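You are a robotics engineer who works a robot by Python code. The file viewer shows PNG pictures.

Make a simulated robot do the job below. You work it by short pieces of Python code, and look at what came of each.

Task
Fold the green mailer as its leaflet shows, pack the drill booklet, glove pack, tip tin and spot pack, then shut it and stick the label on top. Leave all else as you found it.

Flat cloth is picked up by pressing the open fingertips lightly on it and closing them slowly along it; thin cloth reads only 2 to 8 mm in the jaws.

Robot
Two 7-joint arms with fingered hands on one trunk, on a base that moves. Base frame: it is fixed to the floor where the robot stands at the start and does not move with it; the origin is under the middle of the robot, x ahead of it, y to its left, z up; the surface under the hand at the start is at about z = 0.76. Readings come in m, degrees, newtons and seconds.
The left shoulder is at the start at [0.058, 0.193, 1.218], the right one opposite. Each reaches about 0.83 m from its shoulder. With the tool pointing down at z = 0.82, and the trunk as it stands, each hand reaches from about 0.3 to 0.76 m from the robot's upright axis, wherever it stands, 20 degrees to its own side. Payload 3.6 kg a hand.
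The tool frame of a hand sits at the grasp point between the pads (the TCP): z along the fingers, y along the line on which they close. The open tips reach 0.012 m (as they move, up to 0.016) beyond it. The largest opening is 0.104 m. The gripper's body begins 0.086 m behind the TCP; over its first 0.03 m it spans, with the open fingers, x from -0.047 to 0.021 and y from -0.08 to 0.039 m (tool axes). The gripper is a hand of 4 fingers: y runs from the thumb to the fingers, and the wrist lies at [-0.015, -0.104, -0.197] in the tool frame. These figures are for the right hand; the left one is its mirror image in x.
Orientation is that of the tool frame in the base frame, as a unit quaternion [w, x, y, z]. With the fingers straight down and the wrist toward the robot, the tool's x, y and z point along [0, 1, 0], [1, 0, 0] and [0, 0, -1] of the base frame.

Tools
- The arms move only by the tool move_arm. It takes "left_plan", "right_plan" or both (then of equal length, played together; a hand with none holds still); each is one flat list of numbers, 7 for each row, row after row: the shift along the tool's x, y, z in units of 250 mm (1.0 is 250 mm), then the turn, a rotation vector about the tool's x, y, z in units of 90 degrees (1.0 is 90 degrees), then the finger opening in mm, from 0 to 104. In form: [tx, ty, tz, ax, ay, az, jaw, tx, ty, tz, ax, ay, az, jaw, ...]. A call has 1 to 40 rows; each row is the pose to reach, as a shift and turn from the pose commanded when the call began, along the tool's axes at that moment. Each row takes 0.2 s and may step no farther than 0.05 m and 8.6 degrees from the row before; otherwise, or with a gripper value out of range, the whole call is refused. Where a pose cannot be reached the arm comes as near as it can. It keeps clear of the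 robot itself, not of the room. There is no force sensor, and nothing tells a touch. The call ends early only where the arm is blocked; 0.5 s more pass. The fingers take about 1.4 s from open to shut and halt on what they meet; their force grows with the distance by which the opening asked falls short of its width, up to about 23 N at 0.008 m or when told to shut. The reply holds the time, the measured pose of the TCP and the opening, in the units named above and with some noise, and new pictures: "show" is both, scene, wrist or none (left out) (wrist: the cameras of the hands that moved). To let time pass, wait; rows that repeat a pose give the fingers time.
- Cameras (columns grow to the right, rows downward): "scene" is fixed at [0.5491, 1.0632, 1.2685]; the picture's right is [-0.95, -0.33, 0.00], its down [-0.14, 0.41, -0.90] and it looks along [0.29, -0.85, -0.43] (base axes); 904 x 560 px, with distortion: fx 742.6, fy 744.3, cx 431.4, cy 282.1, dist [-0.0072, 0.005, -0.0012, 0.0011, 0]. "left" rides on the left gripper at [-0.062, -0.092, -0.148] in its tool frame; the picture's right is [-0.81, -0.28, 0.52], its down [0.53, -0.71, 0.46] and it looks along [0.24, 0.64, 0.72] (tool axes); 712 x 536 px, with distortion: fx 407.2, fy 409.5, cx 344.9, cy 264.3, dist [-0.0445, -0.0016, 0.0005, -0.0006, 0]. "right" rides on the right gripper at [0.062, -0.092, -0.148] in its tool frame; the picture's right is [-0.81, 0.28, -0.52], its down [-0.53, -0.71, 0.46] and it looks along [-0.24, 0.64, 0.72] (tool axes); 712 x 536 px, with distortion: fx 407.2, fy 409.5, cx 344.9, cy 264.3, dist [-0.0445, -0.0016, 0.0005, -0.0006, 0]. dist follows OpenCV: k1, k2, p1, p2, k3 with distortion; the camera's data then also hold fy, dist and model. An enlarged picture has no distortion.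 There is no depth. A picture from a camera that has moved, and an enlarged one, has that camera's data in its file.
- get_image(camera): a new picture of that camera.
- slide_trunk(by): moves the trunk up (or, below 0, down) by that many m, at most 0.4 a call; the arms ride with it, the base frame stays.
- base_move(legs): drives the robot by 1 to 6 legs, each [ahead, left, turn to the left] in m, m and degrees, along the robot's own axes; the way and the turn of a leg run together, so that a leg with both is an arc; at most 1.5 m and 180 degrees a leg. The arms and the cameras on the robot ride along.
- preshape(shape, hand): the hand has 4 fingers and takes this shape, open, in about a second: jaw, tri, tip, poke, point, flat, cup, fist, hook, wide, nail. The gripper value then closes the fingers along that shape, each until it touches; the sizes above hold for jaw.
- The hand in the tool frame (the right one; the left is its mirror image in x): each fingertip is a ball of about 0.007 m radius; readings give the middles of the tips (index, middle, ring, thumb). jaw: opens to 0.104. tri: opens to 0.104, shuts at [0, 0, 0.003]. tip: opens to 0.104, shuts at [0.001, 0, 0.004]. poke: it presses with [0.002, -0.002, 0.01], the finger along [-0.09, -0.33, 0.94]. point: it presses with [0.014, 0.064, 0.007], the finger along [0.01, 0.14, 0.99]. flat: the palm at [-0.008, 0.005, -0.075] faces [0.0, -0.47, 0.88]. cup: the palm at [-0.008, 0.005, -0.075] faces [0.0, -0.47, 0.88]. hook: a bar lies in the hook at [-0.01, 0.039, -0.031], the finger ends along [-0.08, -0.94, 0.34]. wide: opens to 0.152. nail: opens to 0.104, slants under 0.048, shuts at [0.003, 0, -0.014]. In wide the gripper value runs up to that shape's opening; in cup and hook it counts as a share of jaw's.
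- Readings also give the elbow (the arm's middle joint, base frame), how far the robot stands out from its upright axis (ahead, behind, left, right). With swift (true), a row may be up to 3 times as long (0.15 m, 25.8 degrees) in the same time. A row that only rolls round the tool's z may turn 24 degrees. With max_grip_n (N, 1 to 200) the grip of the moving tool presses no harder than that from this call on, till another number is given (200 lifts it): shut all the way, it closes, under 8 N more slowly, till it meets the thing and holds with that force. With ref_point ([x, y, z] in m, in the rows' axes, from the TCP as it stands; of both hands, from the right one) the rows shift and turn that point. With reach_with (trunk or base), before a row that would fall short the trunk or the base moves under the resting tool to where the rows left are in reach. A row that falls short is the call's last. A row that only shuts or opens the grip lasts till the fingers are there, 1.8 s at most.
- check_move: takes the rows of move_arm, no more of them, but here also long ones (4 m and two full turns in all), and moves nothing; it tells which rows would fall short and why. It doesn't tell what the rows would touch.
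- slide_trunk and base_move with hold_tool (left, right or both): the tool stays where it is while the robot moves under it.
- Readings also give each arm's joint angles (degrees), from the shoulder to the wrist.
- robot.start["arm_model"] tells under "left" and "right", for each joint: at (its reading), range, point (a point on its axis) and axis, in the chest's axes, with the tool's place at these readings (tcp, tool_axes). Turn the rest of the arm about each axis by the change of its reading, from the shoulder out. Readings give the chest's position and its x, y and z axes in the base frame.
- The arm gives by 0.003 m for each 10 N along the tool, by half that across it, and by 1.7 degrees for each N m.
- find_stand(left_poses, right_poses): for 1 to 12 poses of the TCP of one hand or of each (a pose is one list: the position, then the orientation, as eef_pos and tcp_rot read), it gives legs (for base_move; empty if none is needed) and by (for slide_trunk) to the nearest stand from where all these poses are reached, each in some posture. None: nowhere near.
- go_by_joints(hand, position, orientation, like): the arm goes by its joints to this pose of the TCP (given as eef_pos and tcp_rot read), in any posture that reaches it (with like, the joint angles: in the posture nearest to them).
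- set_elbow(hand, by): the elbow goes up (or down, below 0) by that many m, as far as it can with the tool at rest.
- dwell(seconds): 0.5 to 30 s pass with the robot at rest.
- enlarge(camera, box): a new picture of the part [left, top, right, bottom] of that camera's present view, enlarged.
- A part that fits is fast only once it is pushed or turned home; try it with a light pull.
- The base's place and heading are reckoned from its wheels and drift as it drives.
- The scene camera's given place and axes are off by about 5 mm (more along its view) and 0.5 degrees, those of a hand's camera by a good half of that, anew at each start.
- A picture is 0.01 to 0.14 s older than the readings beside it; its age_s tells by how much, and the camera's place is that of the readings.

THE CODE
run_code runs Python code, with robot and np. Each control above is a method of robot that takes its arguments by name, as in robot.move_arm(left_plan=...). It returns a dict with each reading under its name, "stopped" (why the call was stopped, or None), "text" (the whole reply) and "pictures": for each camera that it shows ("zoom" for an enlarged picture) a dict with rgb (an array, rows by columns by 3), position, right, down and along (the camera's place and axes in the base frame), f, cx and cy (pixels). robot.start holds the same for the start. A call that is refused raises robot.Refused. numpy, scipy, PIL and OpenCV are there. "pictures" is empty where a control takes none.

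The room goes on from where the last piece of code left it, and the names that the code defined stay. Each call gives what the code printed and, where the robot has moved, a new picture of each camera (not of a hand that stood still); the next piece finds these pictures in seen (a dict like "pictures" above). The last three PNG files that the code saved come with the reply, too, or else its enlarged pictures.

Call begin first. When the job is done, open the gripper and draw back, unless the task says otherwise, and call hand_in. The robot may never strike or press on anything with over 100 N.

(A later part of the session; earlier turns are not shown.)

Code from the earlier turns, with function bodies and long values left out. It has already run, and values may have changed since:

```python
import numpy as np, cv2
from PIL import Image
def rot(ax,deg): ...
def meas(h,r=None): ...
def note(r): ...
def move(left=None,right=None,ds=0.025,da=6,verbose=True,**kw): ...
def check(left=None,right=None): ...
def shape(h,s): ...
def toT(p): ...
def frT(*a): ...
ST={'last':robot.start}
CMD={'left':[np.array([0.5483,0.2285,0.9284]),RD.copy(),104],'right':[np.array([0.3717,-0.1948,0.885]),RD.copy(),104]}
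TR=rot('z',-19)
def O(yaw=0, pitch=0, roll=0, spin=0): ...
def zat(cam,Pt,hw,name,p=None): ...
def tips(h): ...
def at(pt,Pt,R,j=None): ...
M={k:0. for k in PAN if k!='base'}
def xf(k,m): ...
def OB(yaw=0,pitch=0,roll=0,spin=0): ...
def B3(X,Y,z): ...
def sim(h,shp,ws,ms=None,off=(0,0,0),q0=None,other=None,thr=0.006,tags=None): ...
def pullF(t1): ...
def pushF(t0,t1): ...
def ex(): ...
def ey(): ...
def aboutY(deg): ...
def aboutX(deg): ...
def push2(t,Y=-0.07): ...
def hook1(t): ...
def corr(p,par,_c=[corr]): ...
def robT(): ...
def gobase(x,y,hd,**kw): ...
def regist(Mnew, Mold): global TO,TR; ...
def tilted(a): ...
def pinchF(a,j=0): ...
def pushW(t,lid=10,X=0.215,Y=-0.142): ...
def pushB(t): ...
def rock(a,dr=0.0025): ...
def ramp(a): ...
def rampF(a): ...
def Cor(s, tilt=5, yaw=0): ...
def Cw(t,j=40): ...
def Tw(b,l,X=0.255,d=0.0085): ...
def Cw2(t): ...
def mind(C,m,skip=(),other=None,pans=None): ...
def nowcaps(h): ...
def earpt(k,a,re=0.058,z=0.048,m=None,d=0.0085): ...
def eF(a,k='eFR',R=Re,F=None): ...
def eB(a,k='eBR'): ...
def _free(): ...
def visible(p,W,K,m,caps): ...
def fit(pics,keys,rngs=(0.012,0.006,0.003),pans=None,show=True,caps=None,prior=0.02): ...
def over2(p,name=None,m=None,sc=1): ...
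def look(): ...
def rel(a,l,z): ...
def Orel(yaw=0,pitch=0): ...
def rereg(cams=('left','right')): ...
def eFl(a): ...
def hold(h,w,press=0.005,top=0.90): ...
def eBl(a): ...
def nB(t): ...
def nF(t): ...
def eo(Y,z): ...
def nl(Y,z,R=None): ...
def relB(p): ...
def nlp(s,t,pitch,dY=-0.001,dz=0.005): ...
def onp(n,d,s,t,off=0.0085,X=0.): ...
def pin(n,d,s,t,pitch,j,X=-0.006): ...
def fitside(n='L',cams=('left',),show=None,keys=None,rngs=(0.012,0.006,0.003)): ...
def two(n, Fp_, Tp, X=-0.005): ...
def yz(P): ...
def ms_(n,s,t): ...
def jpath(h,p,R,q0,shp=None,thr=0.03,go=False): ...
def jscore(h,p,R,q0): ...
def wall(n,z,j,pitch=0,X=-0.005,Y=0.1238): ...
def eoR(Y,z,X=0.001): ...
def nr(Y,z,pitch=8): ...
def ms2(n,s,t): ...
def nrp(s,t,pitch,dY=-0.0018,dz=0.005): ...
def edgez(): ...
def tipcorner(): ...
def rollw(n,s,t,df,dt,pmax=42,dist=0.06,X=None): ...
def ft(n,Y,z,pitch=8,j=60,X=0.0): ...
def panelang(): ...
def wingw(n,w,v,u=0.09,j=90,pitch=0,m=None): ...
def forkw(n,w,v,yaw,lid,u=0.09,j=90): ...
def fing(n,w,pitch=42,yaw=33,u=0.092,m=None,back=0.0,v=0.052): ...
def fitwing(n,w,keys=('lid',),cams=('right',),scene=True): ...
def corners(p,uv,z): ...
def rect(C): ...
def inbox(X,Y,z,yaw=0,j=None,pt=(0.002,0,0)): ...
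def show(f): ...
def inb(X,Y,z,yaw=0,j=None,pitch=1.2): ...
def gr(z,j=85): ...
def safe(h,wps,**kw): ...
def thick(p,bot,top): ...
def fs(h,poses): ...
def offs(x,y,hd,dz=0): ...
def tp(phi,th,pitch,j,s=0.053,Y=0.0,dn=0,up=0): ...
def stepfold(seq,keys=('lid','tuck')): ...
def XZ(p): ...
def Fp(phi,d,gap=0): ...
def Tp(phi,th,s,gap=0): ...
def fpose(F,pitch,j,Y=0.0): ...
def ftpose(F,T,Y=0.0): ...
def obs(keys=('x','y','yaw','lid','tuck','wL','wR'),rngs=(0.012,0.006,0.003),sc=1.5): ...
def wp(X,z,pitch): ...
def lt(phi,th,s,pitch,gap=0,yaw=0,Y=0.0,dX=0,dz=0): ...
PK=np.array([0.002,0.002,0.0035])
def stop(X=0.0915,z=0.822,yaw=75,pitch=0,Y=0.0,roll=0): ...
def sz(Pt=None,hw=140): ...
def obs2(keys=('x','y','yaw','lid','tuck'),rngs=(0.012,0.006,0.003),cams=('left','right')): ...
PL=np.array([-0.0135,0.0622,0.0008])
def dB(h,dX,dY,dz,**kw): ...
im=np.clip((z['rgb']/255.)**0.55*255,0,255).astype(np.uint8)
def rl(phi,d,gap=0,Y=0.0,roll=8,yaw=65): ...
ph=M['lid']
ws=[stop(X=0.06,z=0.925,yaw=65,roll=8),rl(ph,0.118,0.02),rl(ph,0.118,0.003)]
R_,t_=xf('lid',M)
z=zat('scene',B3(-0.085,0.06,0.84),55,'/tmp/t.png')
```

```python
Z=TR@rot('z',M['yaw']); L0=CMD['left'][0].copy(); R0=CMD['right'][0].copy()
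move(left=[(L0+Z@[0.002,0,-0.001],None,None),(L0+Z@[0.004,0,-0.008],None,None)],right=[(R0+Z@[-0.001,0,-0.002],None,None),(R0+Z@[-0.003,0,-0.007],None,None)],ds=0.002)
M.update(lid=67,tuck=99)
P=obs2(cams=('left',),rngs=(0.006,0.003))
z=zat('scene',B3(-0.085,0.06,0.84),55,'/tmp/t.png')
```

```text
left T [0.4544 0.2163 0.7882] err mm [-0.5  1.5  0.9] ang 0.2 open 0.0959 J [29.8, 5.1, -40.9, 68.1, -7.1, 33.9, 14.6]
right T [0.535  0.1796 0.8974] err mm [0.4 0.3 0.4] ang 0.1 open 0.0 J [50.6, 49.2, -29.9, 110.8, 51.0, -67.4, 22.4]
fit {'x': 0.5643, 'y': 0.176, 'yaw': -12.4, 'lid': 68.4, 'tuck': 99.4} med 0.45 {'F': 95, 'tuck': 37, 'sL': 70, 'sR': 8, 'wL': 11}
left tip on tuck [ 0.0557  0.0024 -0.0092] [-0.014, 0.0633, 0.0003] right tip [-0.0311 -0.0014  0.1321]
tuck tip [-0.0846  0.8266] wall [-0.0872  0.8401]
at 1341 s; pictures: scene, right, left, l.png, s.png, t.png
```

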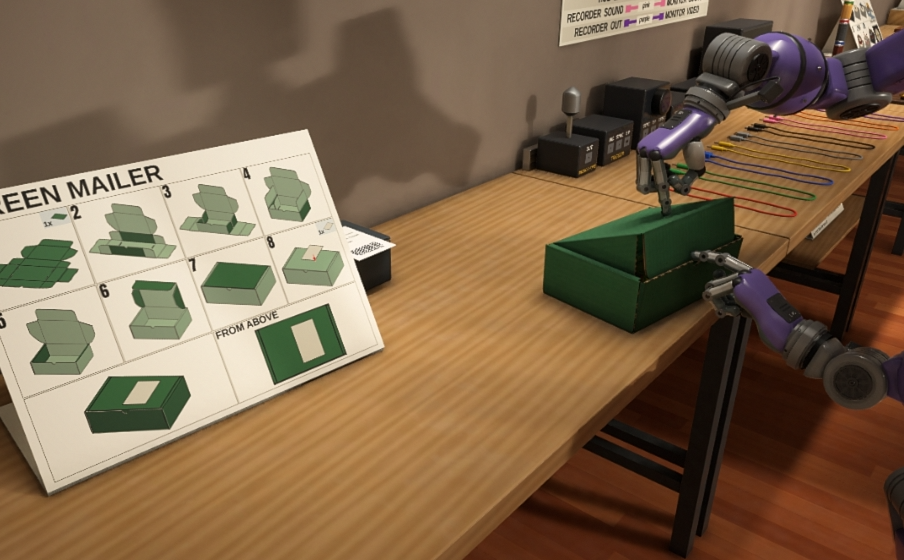

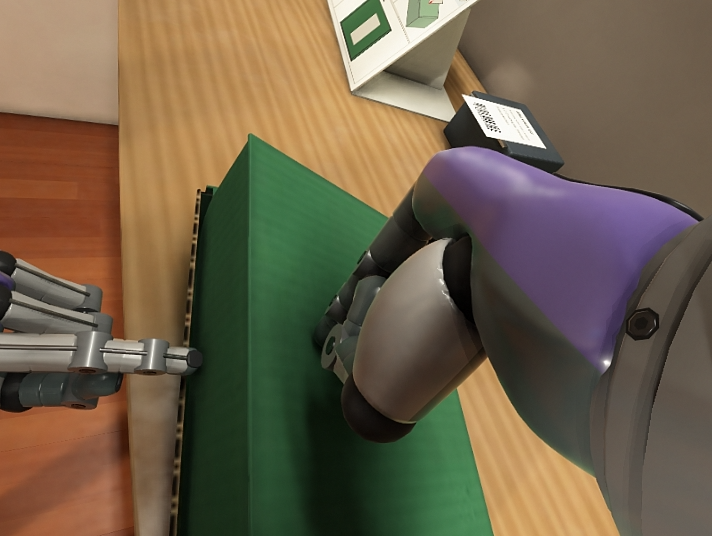

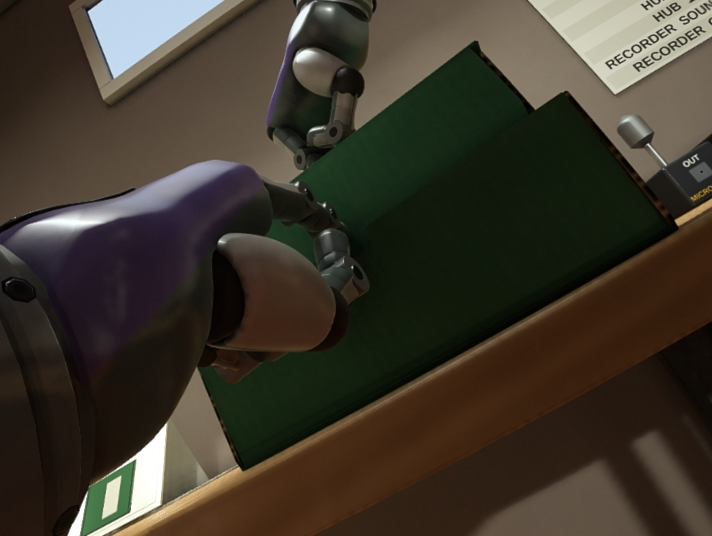

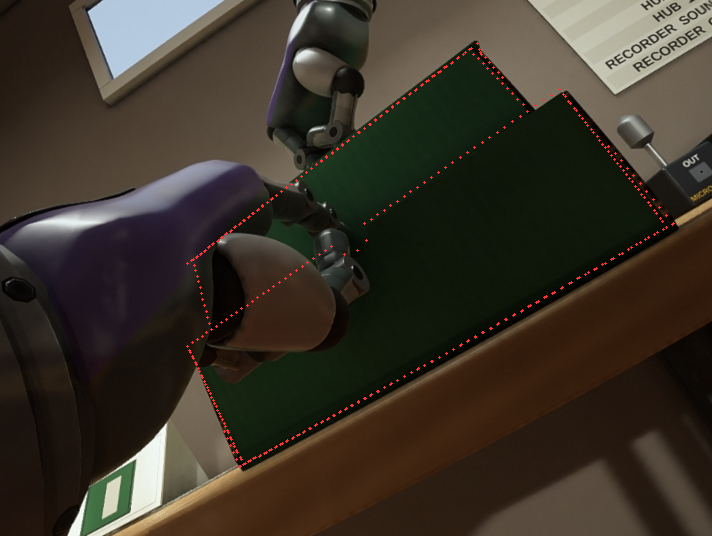

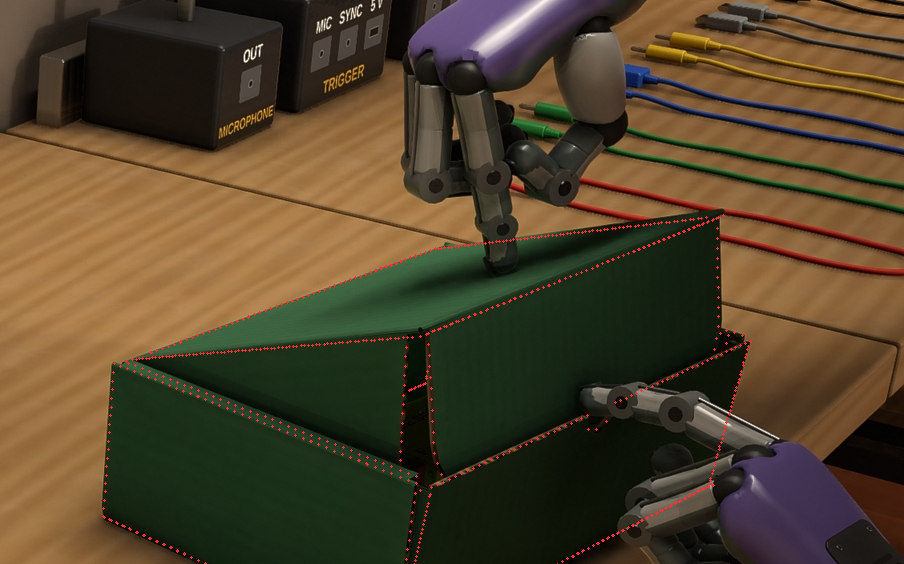

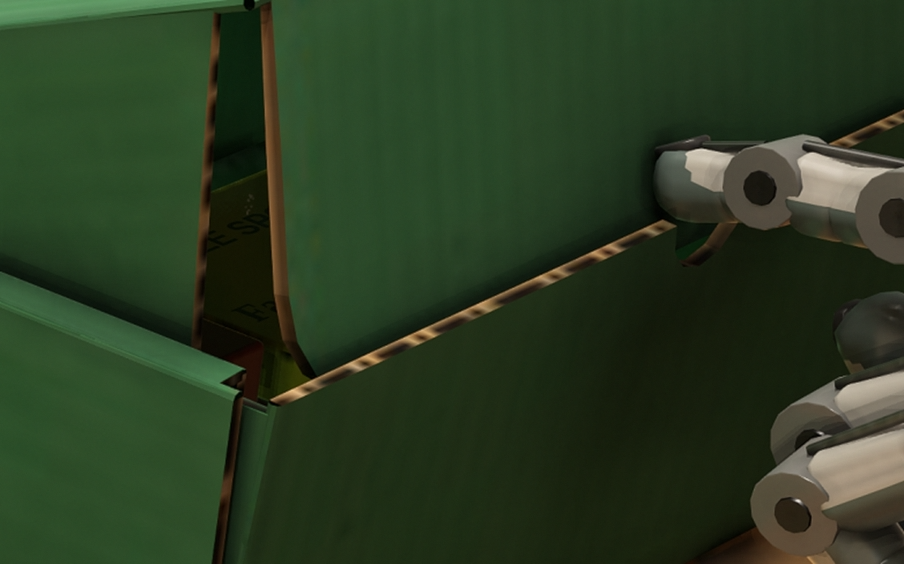

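```python
dB('left',-0.05,0,0.012,ds=0.008,verbose=False)
R_,t_=xf('lid',M); q=((toT(tips('right'))[0]-t_)@R_-[0.16,0,0]); print(q.round(4),ST['last']['right_fingertips'][0])
PK=np.array(ST['last']['right_fingertips'][0])
d0=q[0]
move(right=[rl(71,d0,-0.001),rl(76,d0-0.001,-0.001),rl(82,d0-0.002,-0.001)],ds=0.004)
M.update(lid=81,tuck=91)
P=obs2(keys=('x','y','yaw','lid','F'),cams=('left',),rngs=(0.008,0.004,0.003))
```

```text
[ 0.1241 -0.0011 -0.0095] [0.0018, 0.0008, 0.0036]
right T [0.5283 0.1835 0.8666] err mm [ 0.6  1.2 -0.3] ang 0.2 open 0.0 J [47.9, 47.6, -31.3, 109.1, 48.2, -63.8, 21.6]
fit {'x': 0.565, 'y': 0.1752, 'yaw': -12.3, 'lid': 82.2, 'F': 83.7} med 0.46 {'F': 144, 'tuck': 14, 'sL': 71, 'wR': 1, 'sR': 10, 'wL': 3}
left tip on tuck [ 0.011   0.002  -0.0584] [-0.014, 0.0633, 0.0003] right tip [-0.0389  0.0021  0.1022]
tuck tip [-0.0872  0.788 ] wall [-0.0894  0.84  ]
at 1346 s; pictures: scene, right, left, r.png, l.png, s.png
```

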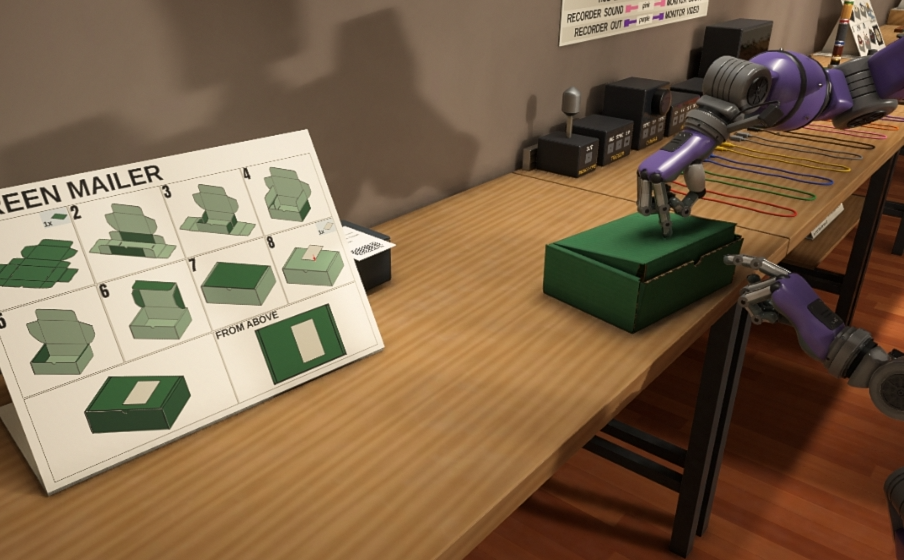

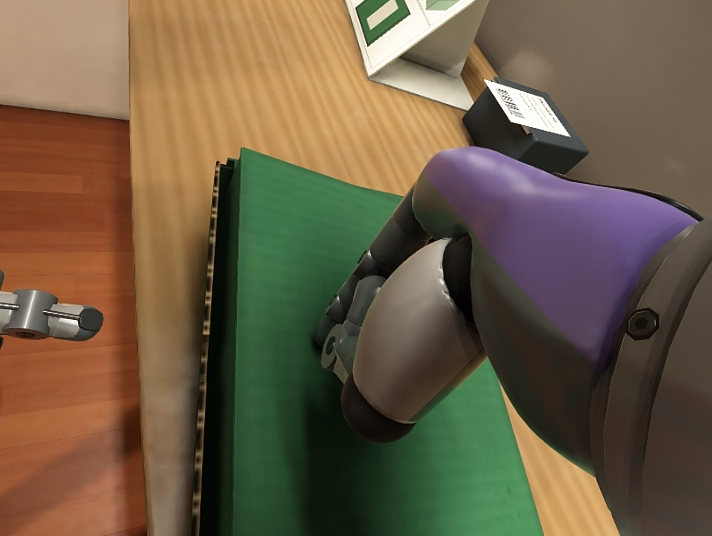

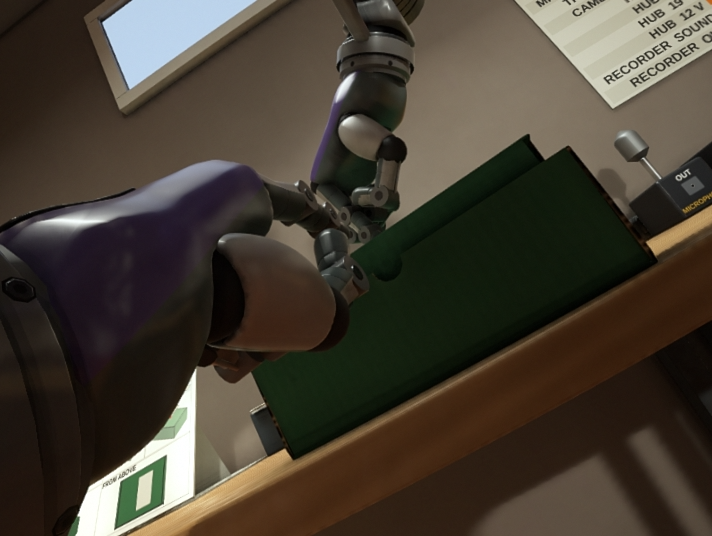

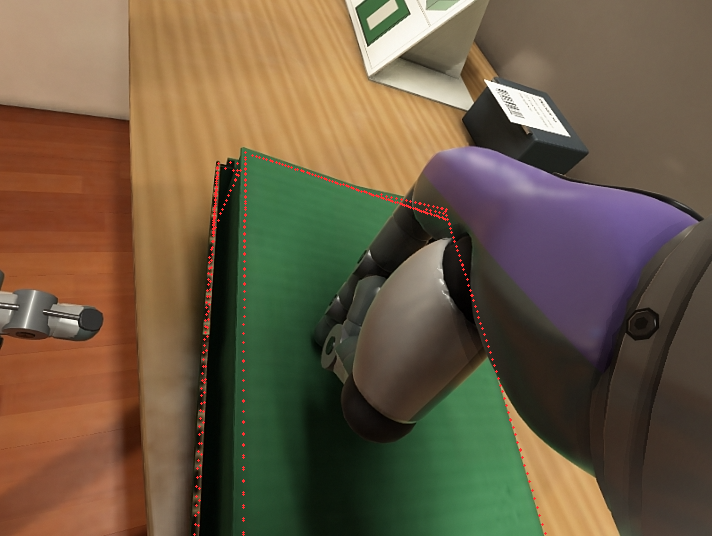

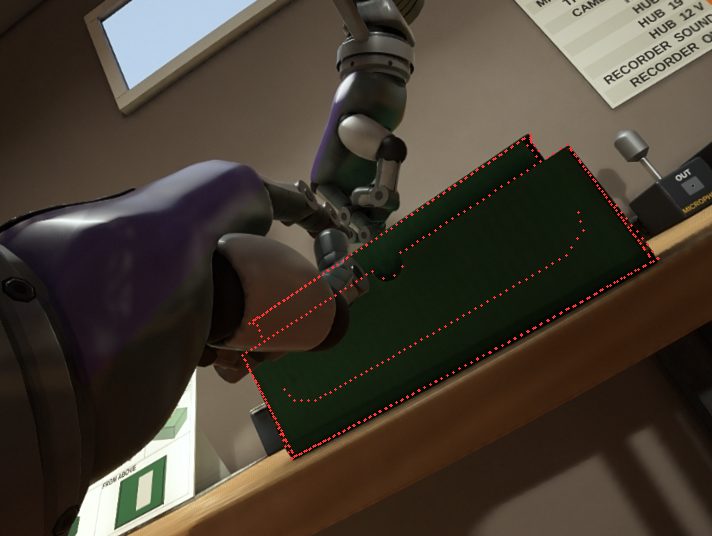

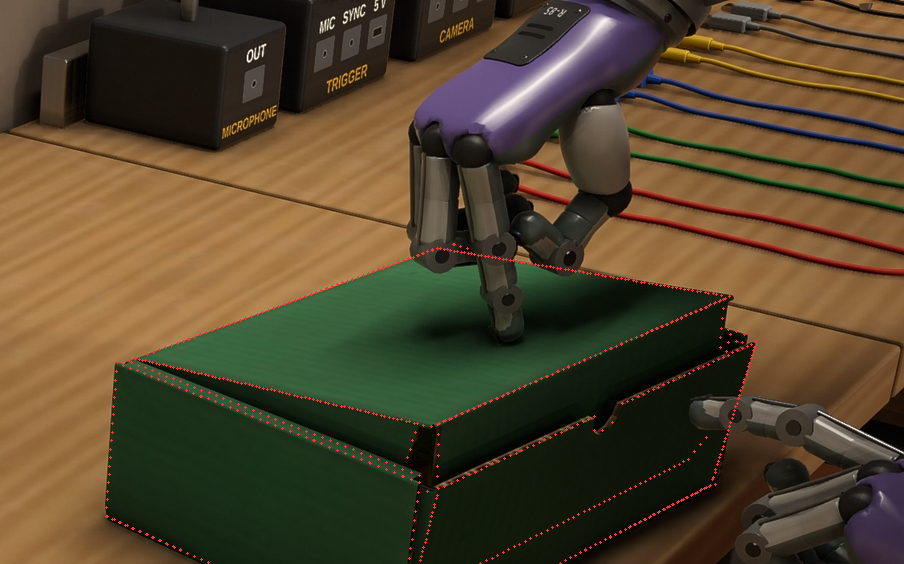

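```python
move(right=[rl(86,d0-0.002,-0.001),rl(90,d0-0.002,-0.001)],ds=0.003)
M.update(lid=89.5,tuck=85)
P=obs2(keys=('x','y','yaw','lid','F'),cams=('left',),rngs=(0.006,0.003))
za=zat('scene',B3(-0.03,0.05,0.83),100,'/tmp/t.png')
dB('right',0,0,0.025,ds=0.004)
note(robot.dwell(seconds=3))
P=obs2(keys=('x','y','yaw','lid','F'),cams=('left',),rngs=(0.008,0.004,0.003))
Image.fromarray(za['rgb']).save('/tmp/t.png')
zb=zat('scene',B3(-0.03,0.05,0.83),100,'/tmp/t2.png')
```

```text
right T [0.5264 0.1827 0.8502] err mm [-0.1  0.8  0.3] ang 0.2 open 0.0 J [46.3, 47.0, -31.9, 107.7, 46.8, -61.6, 21.0]
fit {'x': 0.565, 'y': 0.1751, 'yaw': -12.4, 'lid': 91.5, 'F': 83.5} med 0.51 {'F': 143, 'tuck': 60, 'sL': 71, 'sR': 10}
left tip on tuck [-0.0184  0.0022 -0.0592] [-0.014, 0.0633, 0.0003] right tip [-0.042   0.0005  0.0853]
tuck tip [-0.0843  0.7615] wall [-0.0896  0.8399]
right T [0.5265 0.1823 0.8745] err mm [ 0.1  0.4 -0.4] ang 0.2 open 0.0 J [48.2, 48.0, -30.9, 110.1, 48.4, -64.9, 22.2]
fit {'x': 0.565, 'y': 0.1751, 'yaw': -12.4, 'lid': 91.5, 'F': 83.6} med 0.47 {'F': 143, 'tuck': 59, 'sL': 71, 'sR': 10}
left tip on tuck [-0.0184  0.0022 -0.0591] [-0.014, 0.0633, 0.0003] right tip [-0.042   0.0003  0.1095]
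tuck tip [-0.0843  0.7615] wall [-0.0895  0.8399]
at 1353 s; pictures: scene, right, s.png, t.png, t2.png
```

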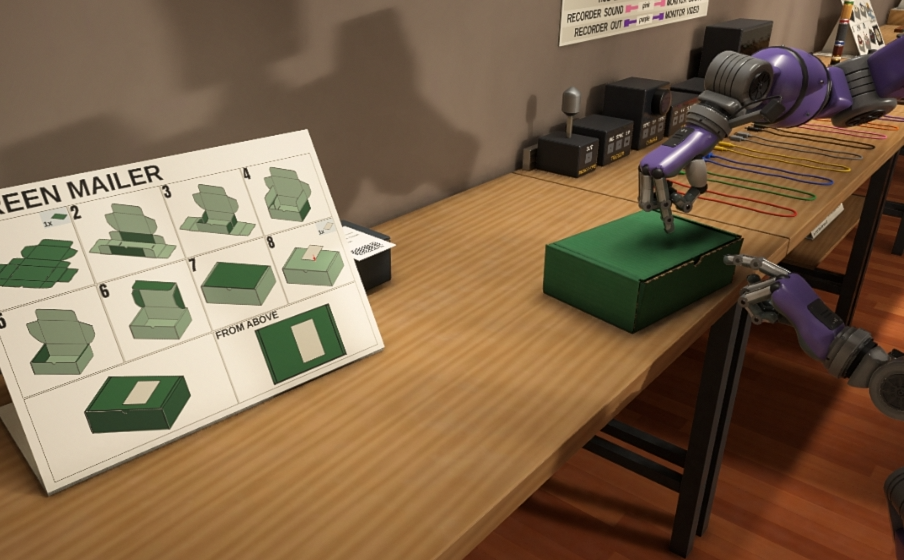

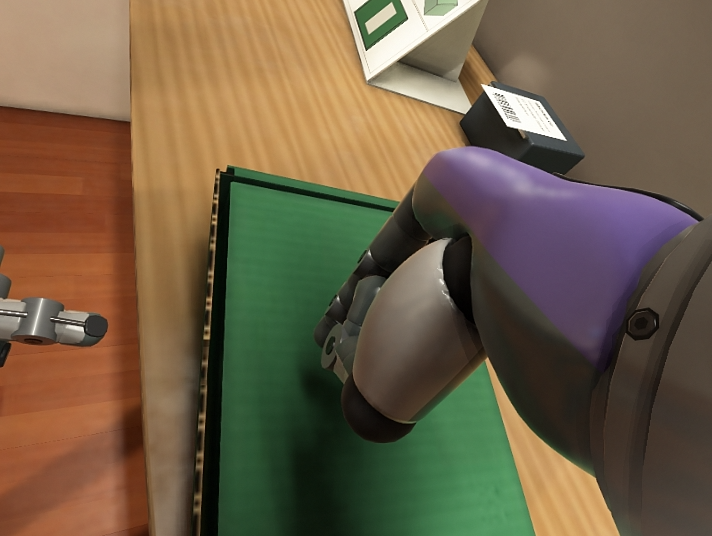

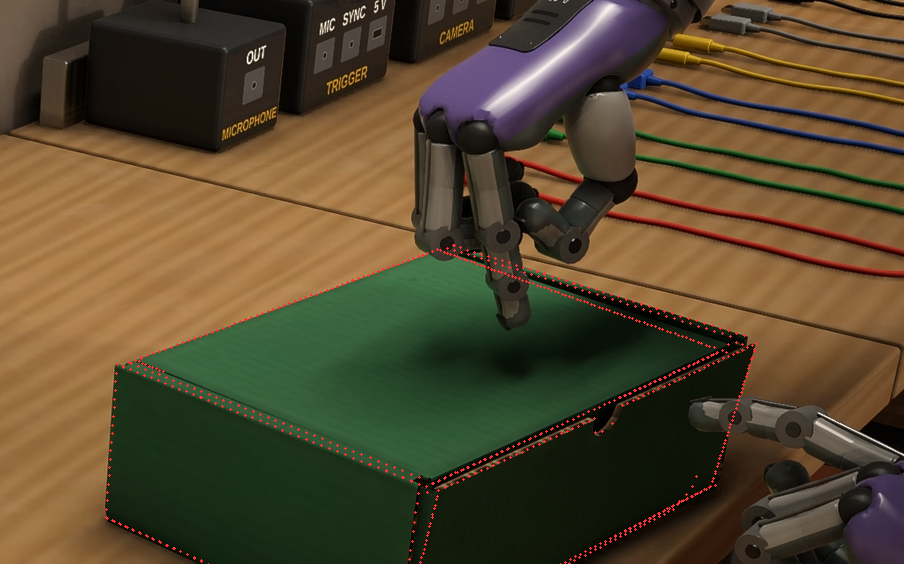

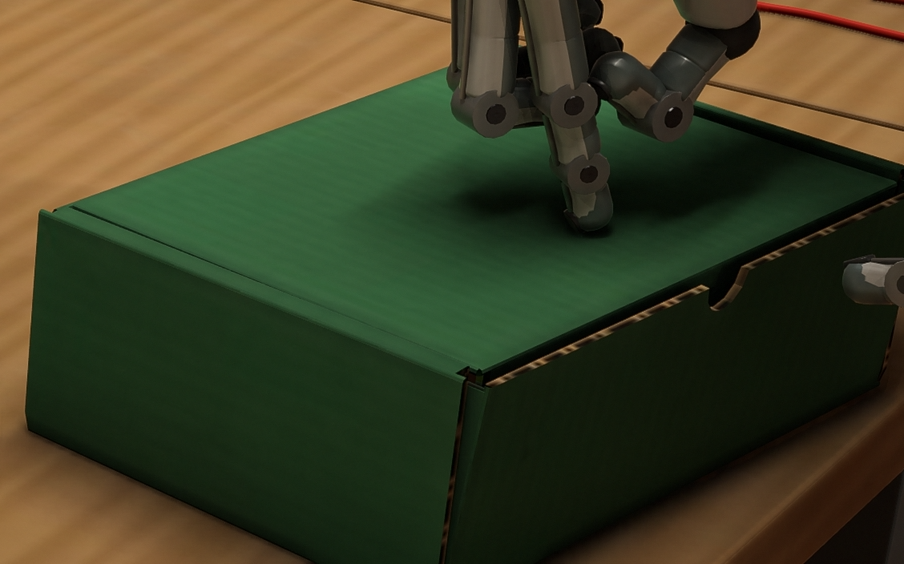

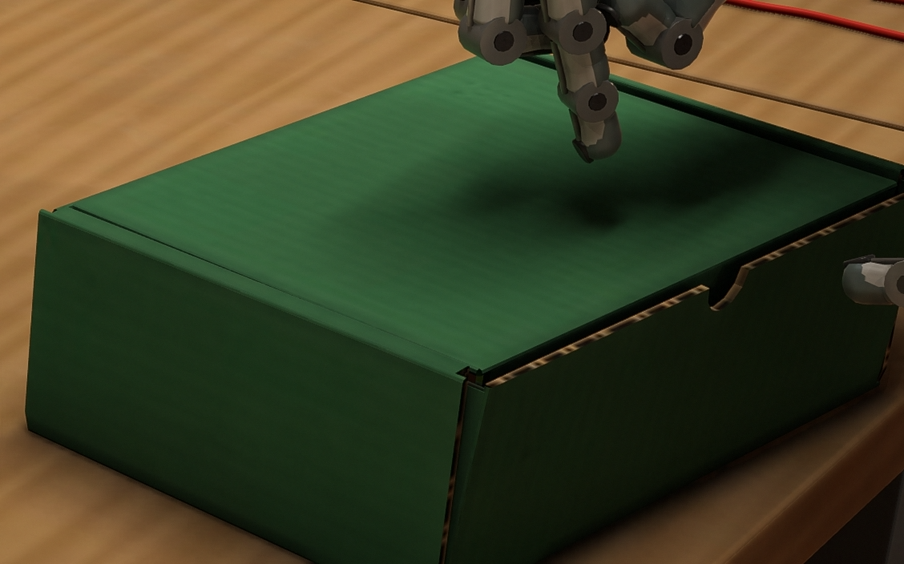

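```python
PK=np.array([0.002,0.001,0.0035])
def lf(X,z=0.828,Y=0.019,pitch=48): return at(PL,B3(X,Y,z),OB(0,pitch),None)
wr=[stop(X=0.04,z=0.88,yaw=66,roll=10,Y=0.01),stop(X=0.128,z=0.875,yaw=66,roll=8,Y=0.015),stop(X=0.1295,z=0.822,yaw=80,roll=10,Y=0.015)]
sim('right','poke',[(w[0],w[1],50) for w in wr],thr=0.015)
sim('left','point',[(w[0],w[1],50) for w in [lf(-0.11),lf(-0.05)]],[{},dict(x=M['x']+0.04,y=M['y']-0.009,F=90)],thr=0.015)
check(right=wr); check(left=[lf(-0.115),lf(-0.05)])
```

```text
0 ok [ 58  46 -31  90  62 -63   5] {}
1 ok [ 70  40 -32  65  66 -62 -14] {}
2 ok [ 76  32 -32  38  78 -64 -47] {}
0 ok [ 31  19 -48  89  -6   6  24] {'F:f0': 11}
1 ok [ 38  11 -50  77  -6   6  24] {'F:f0': 0, 'lid:f0': 4, 'tuck:f0': 2}
every row is in reach
right fingertips at the last pose, as now bent (base frame): [[0.711, -0.036, 0.822], [0.723, -0.05, 0.87], [0.735, -0.064, 0.875], [0.712, -0.04, 0.866]]
every row is in reach
left fingertips at the last pose, as now bent (base frame): [[0.556, 0.055, 0.83], [0.489, 0.118, 0.816], [0.49, 0.135, 0.818], [0.518, 0.072, 0.824]]
at 1353 s; pictures: scene
```

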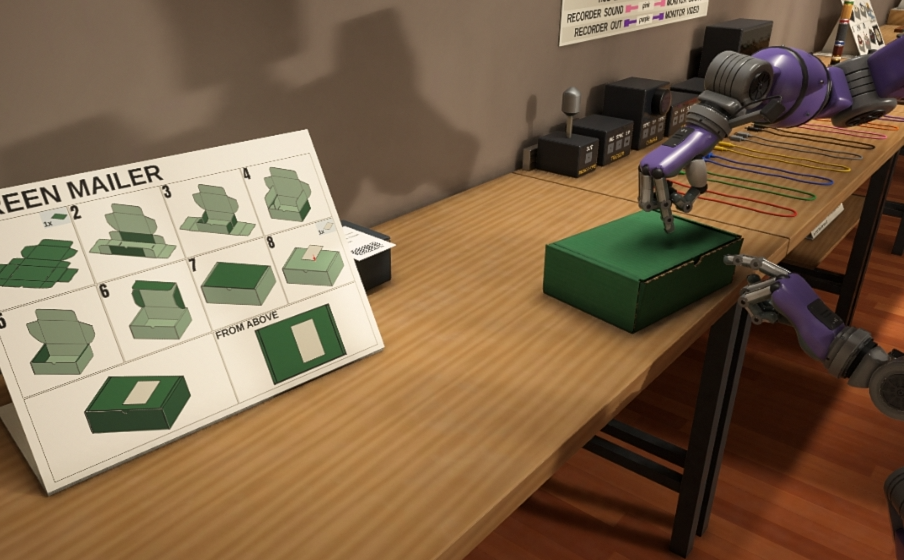

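```python
wr[2]=stop(X=0.1295,z=0.822,yaw=72,roll=10,Y=0.015)
move(right=wr,ds=0.015,verbose=False)
move(left=[lf(-0.125),lf(-0.103)],ds=0.01,verbose=False)
move(left=[lf(-0.062)],ds=0.004)
d=rot('z',M['yaw'])@[0.035,0,0]; M['x']+=d[0]; M['y']+=d[1]
P=obs2(keys=('x','y','yaw','lid','F'),cams=('left',),rngs=(0.012,0.006,0.003))
```

```text
left T [0.4683 0.2302 0.782 ] err mm [-1.9  1.  -0.3] ang 0.4 open 0.0002 J [36.3, 12.3, -49.2, 80.3, -5.9, 5.8, 22.9]
fit {'x': 0.599, 'y': 0.166, 'yaw': -14.9, 'lid': 91.4, 'F': 84.1} med 0.37 {'F': 125, 'tuck': 47, 'sL': 76, 'sR': 6}
left tip on tuck [ 0.0076  0.0173 -0.0208] [-0.013, 0.0626, 0.0001] right tip [0.0927 0.0206 0.0598]
tuck tip [-0.0844  0.7617] wall [-0.0888  0.84  ]
at 1362 s; pictures: scene, right, left, r.png, l.png, s.png
```

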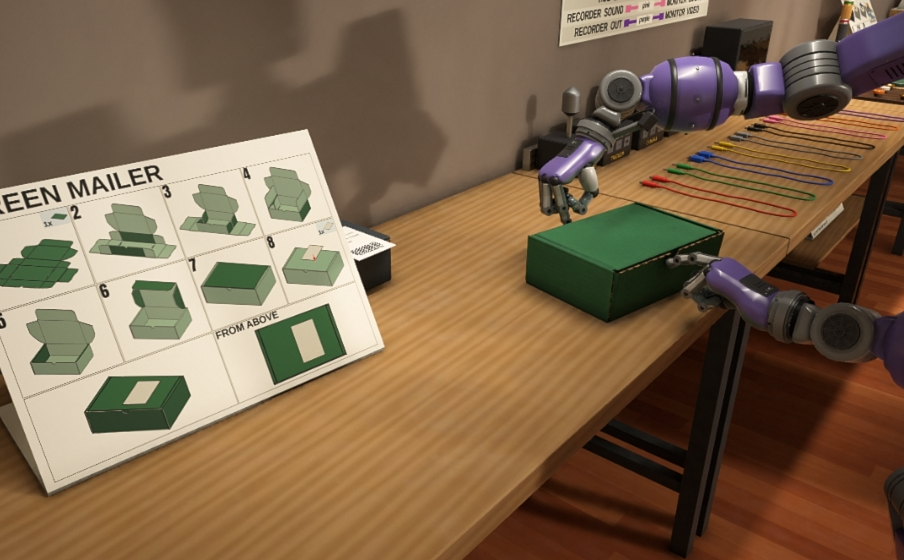

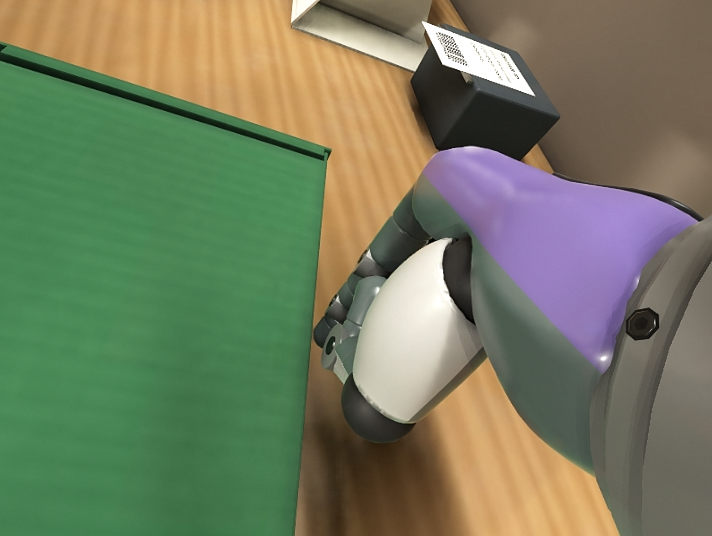

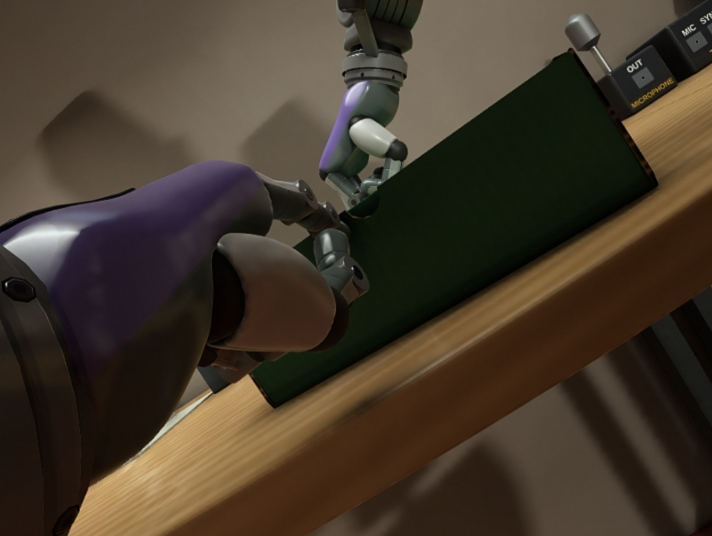

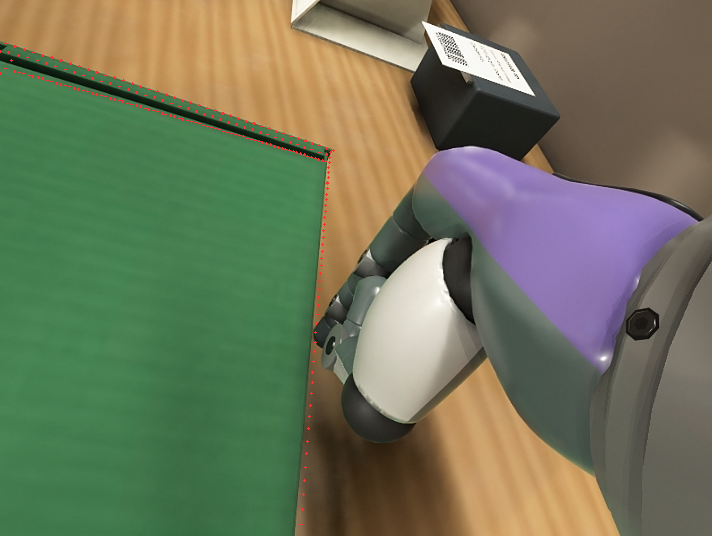

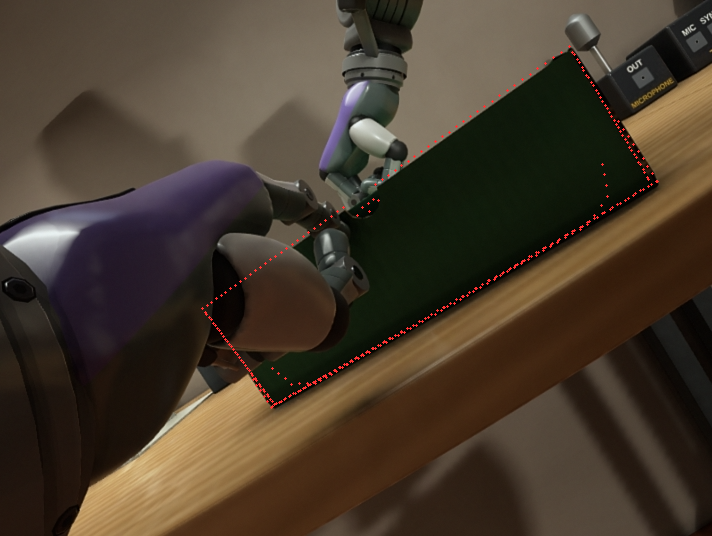

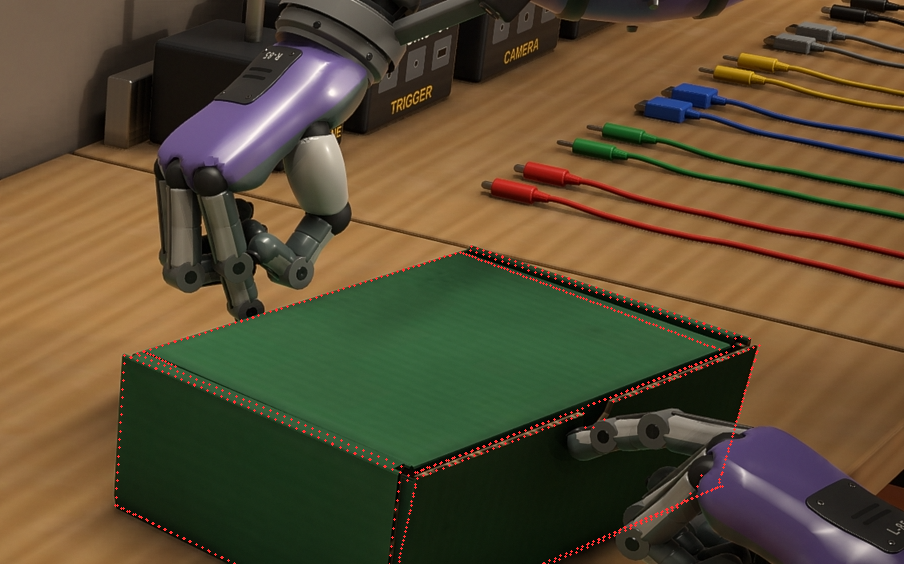

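```python
dB('left',0.012,0,0,ds=0.003)
d=rot('z',M['yaw'])@[0.005,0,0]; M['x']+=d[0]; M['y']+=d[1]; M['F']=88
P=obs2(keys=('x','y','yaw','lid','F'),cams=('left',),rngs=(0.008,0.004,0.003))
za=zat('scene',B3(-0.03,0.05,0.83),100,'/tmp/t.png')
Z=TR@rot('z',M['yaw'])
move(left=[(CMD['left'][0]+Z@[-0.03,0,0.0],None,None)],right=[(CMD['right'][0]+Z@[0.012,0,0.0],None,None)],ds=0.004)
note(robot.dwell(seconds=5))
P=obs2(keys=('x','y','yaw','lid','F'),cams=('left',),rngs=(0.008,0.004,0.003))
Image.fromarray(za['rgb']).save('/tmp/t.png')
zb=zat('scene',B3(-0.03,0.05,0.83),100,'/tmp/t2.png')
```

```text
left T [0.4806 0.2253 0.7832] err mm [-1.1 -0.8  0.9] ang 0.4 open 0.0959 J [37.6, 10.6, -49.4, 78.0, -5.9, 6.2, 22.8]
fit {'x': 0.6047, 'y': 0.1649, 'yaw': -15.1, 'lid': 92.1, 'F': 88.1} med 0.38 {'F': 119, 'tuck': 44, 'sL': 75, 'sR': 23}
left tip on tuck [ 0.0028  0.0137 -0.0137] [-0.0144, 0.0634, -0.0006] right tip [0.0883 0.0207 0.0597]
tuck tip [-0.0834  0.7598] wall [-0.0833  0.8403]
left T [0.4529 0.2336 0.7829] err mm [ 0.2 -0.3  0.6] ang 0.4 open 0.096 J [34.2, 14.9, -48.7, 84.0, -5.6, 5.5, 22.8]
right T [0.7082 0.1576 0.8254] err mm [0.2 0.8 0.3] ang 0.2 open 0.0 J [73.9, 32.8, -29.3, 41.9, 73.1, -60.6, -37.7]
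fit {'x': 0.6049, 'y': 0.1647, 'yaw': -15.0, 'lid': 91.4, 'F': 88.0} med 0.34 {'F': 134, 'tuck': 51, 'sL': 74, 'sR': 22}
left tip on tuck [ 0.0088  0.015  -0.0429] [-0.0143, 0.0616, 0.0] right tip [0.0983 0.0205 0.0608]
tuck tip [-0.0844  0.7617] wall [-0.0835  0.8403]
at 1371 s; pictures: scene, right, left, s.png, t.png, t2.png
```

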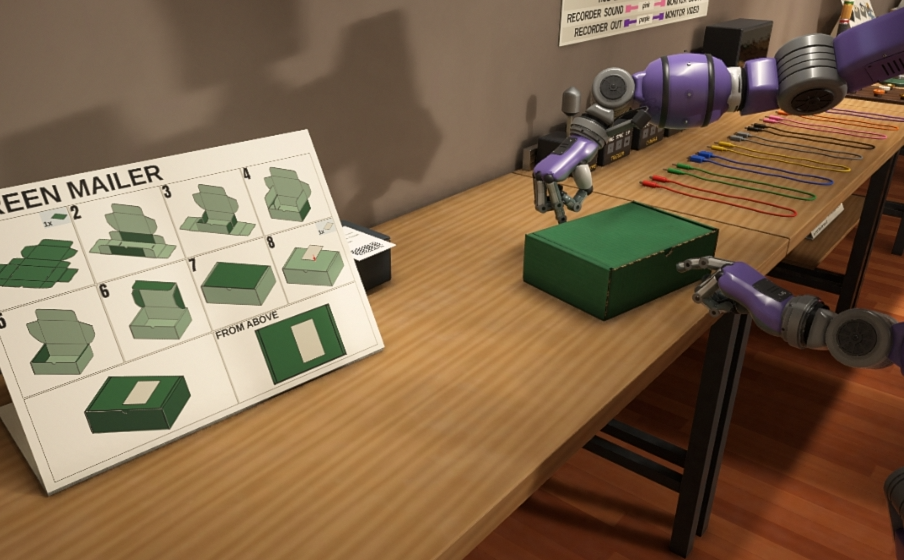

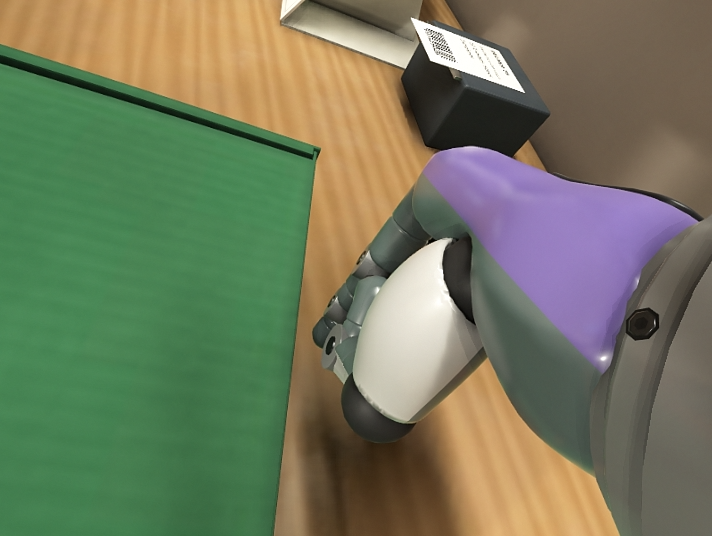

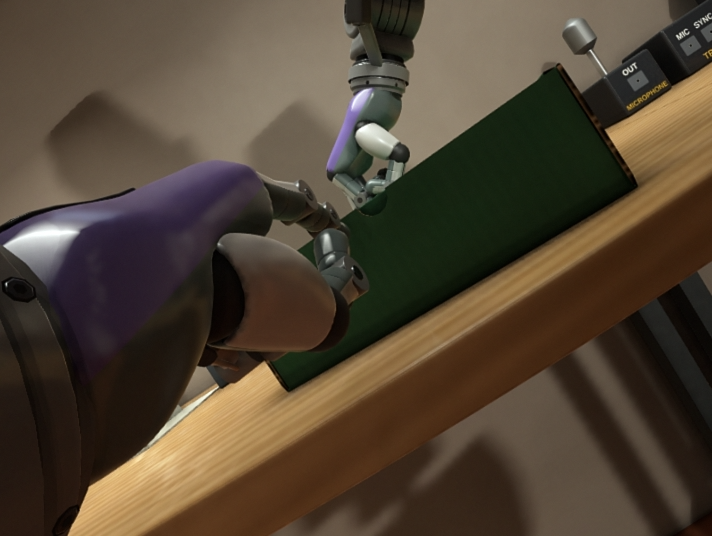

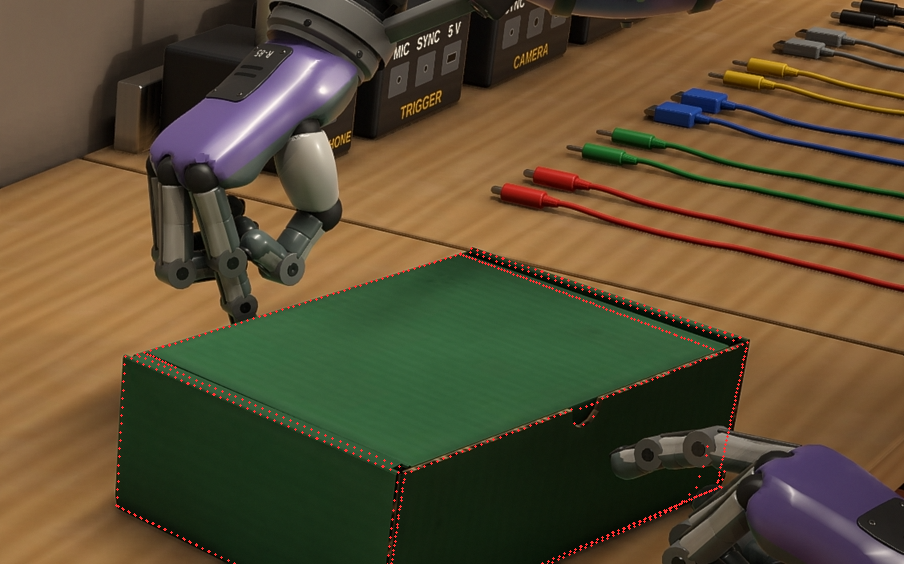

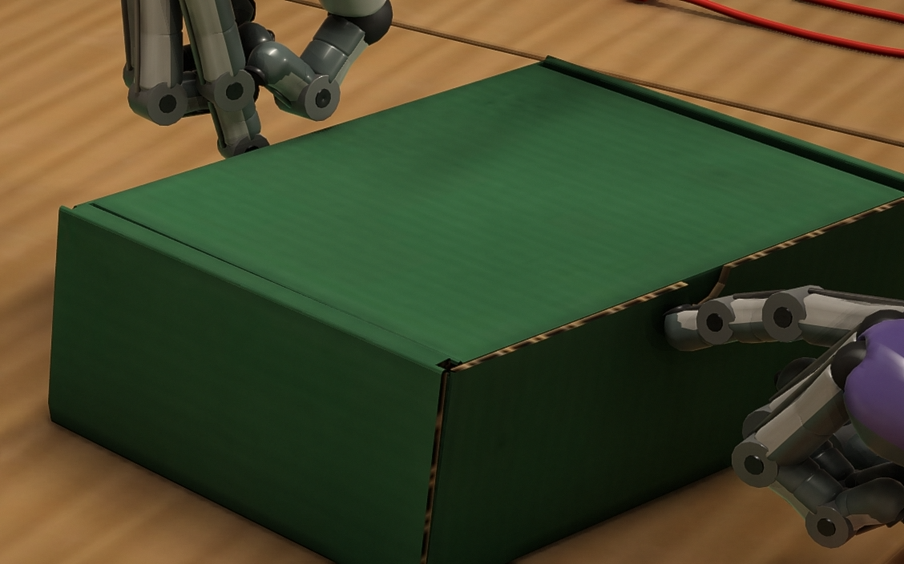

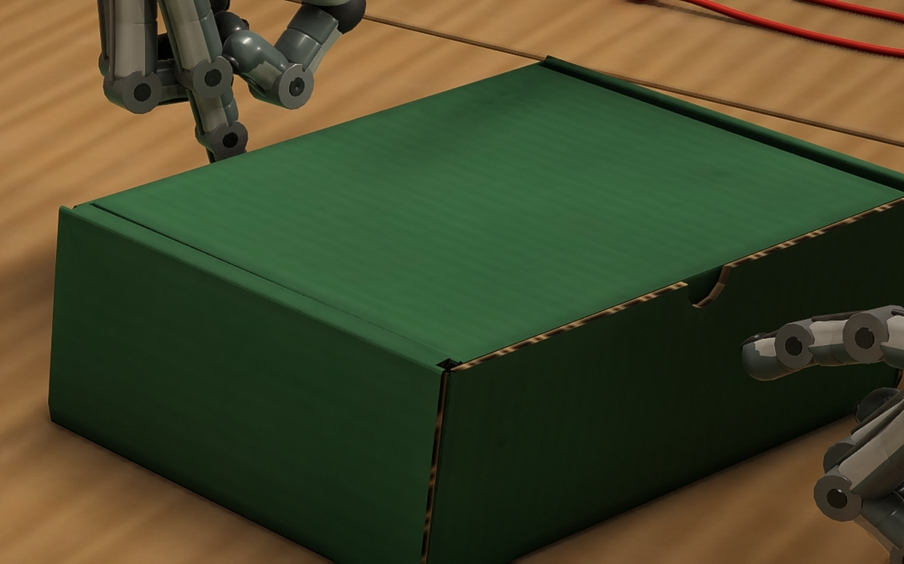

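```python
M['tuck']=87
safe('right',[stop(X=0.11,z=0.90,yaw=66,roll=5,Y=0.0),(frT(0.60,-0.08,0.92),O(30),None)],verbose=False)
safe('left',[(frT(0.40,0.27,0.87),O(-10,40),None),(rel(0.46,0.10,0.92),Orel(-25,25),None)],verbose=False)
gobase(-0.08,0.05,robT()[2])
gobase(-0.08,0.05,-10)
print(toT(meas('left')[0]),toT(meas('right')[0]))
safe('right',[(rel(0.44,-0.27,0.93),Orel(10),None)])
safe('left',[(rel(0.48,0.24,0.92),Orel(5,20),None)])
shape('left','tri')
gobase(0.02,0.33,-10)
P=rereg(); P=rereg(); print(robT()); over2(P['left'],'/tmp/l.png'); over2(P['right'],'/tmp/r.png')
```

```text
base [-0.0766  0.0475 35.06  ] None
base [ -0.0833   0.0506 -11.04  ] None
[0.3883 0.0618 0.9218] [ 0.2371 -0.4696  0.9195]
right T [ 0.2967 -0.299   0.9296] err mm [-0.1 -0.4 -0.4] ang 0.3 open 0.0 J [36.4, 69.9, -21.0, 129.1, 48.4, -65.9, 37.2]
left T [0.4331 0.195  0.9196] err mm [-0.7  0.7 -0.4] ang 0.3 open 0.096 J [27.9, 52.5, -22.0, 133.0, 6.1, -68.2, 55.5]
left tri 0.0945 [[-0.0088, 0.0579, 0.0022], [0.0091, 0.0493, 0.0044], [0.0253, -0.0079, -0.0556], [-0.001, -0.0548, 0.0026]] None
base [  0.0225   0.3323 -10.14  ] None
fit {'x': 0.6049, 'y': 0.1632, 'yaw': -15.7} med 0.21 {'wL': 1, 'sL': 79, 'F': 86, 'tuck': 41, 'wR': 1, 'sR': 91}
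drift -0.03182553819247591 -1.5017332472924971 -0.6788000174330282
fit {'x': 0.6049, 'y': 0.1646, 'yaw': -15.0} med 0.20 {'wL': 1, 'sL': 79, 'F': 86, 'tuck': 41, 'wR': 1, 'sR': 91}
drift 0.026725218813083984 -0.07432917433383701 0.021425801618283558
[ 0.0206  0.3272 -9.4826]
at 1391 s; pictures: scene, right, left, l.png, r.png
```

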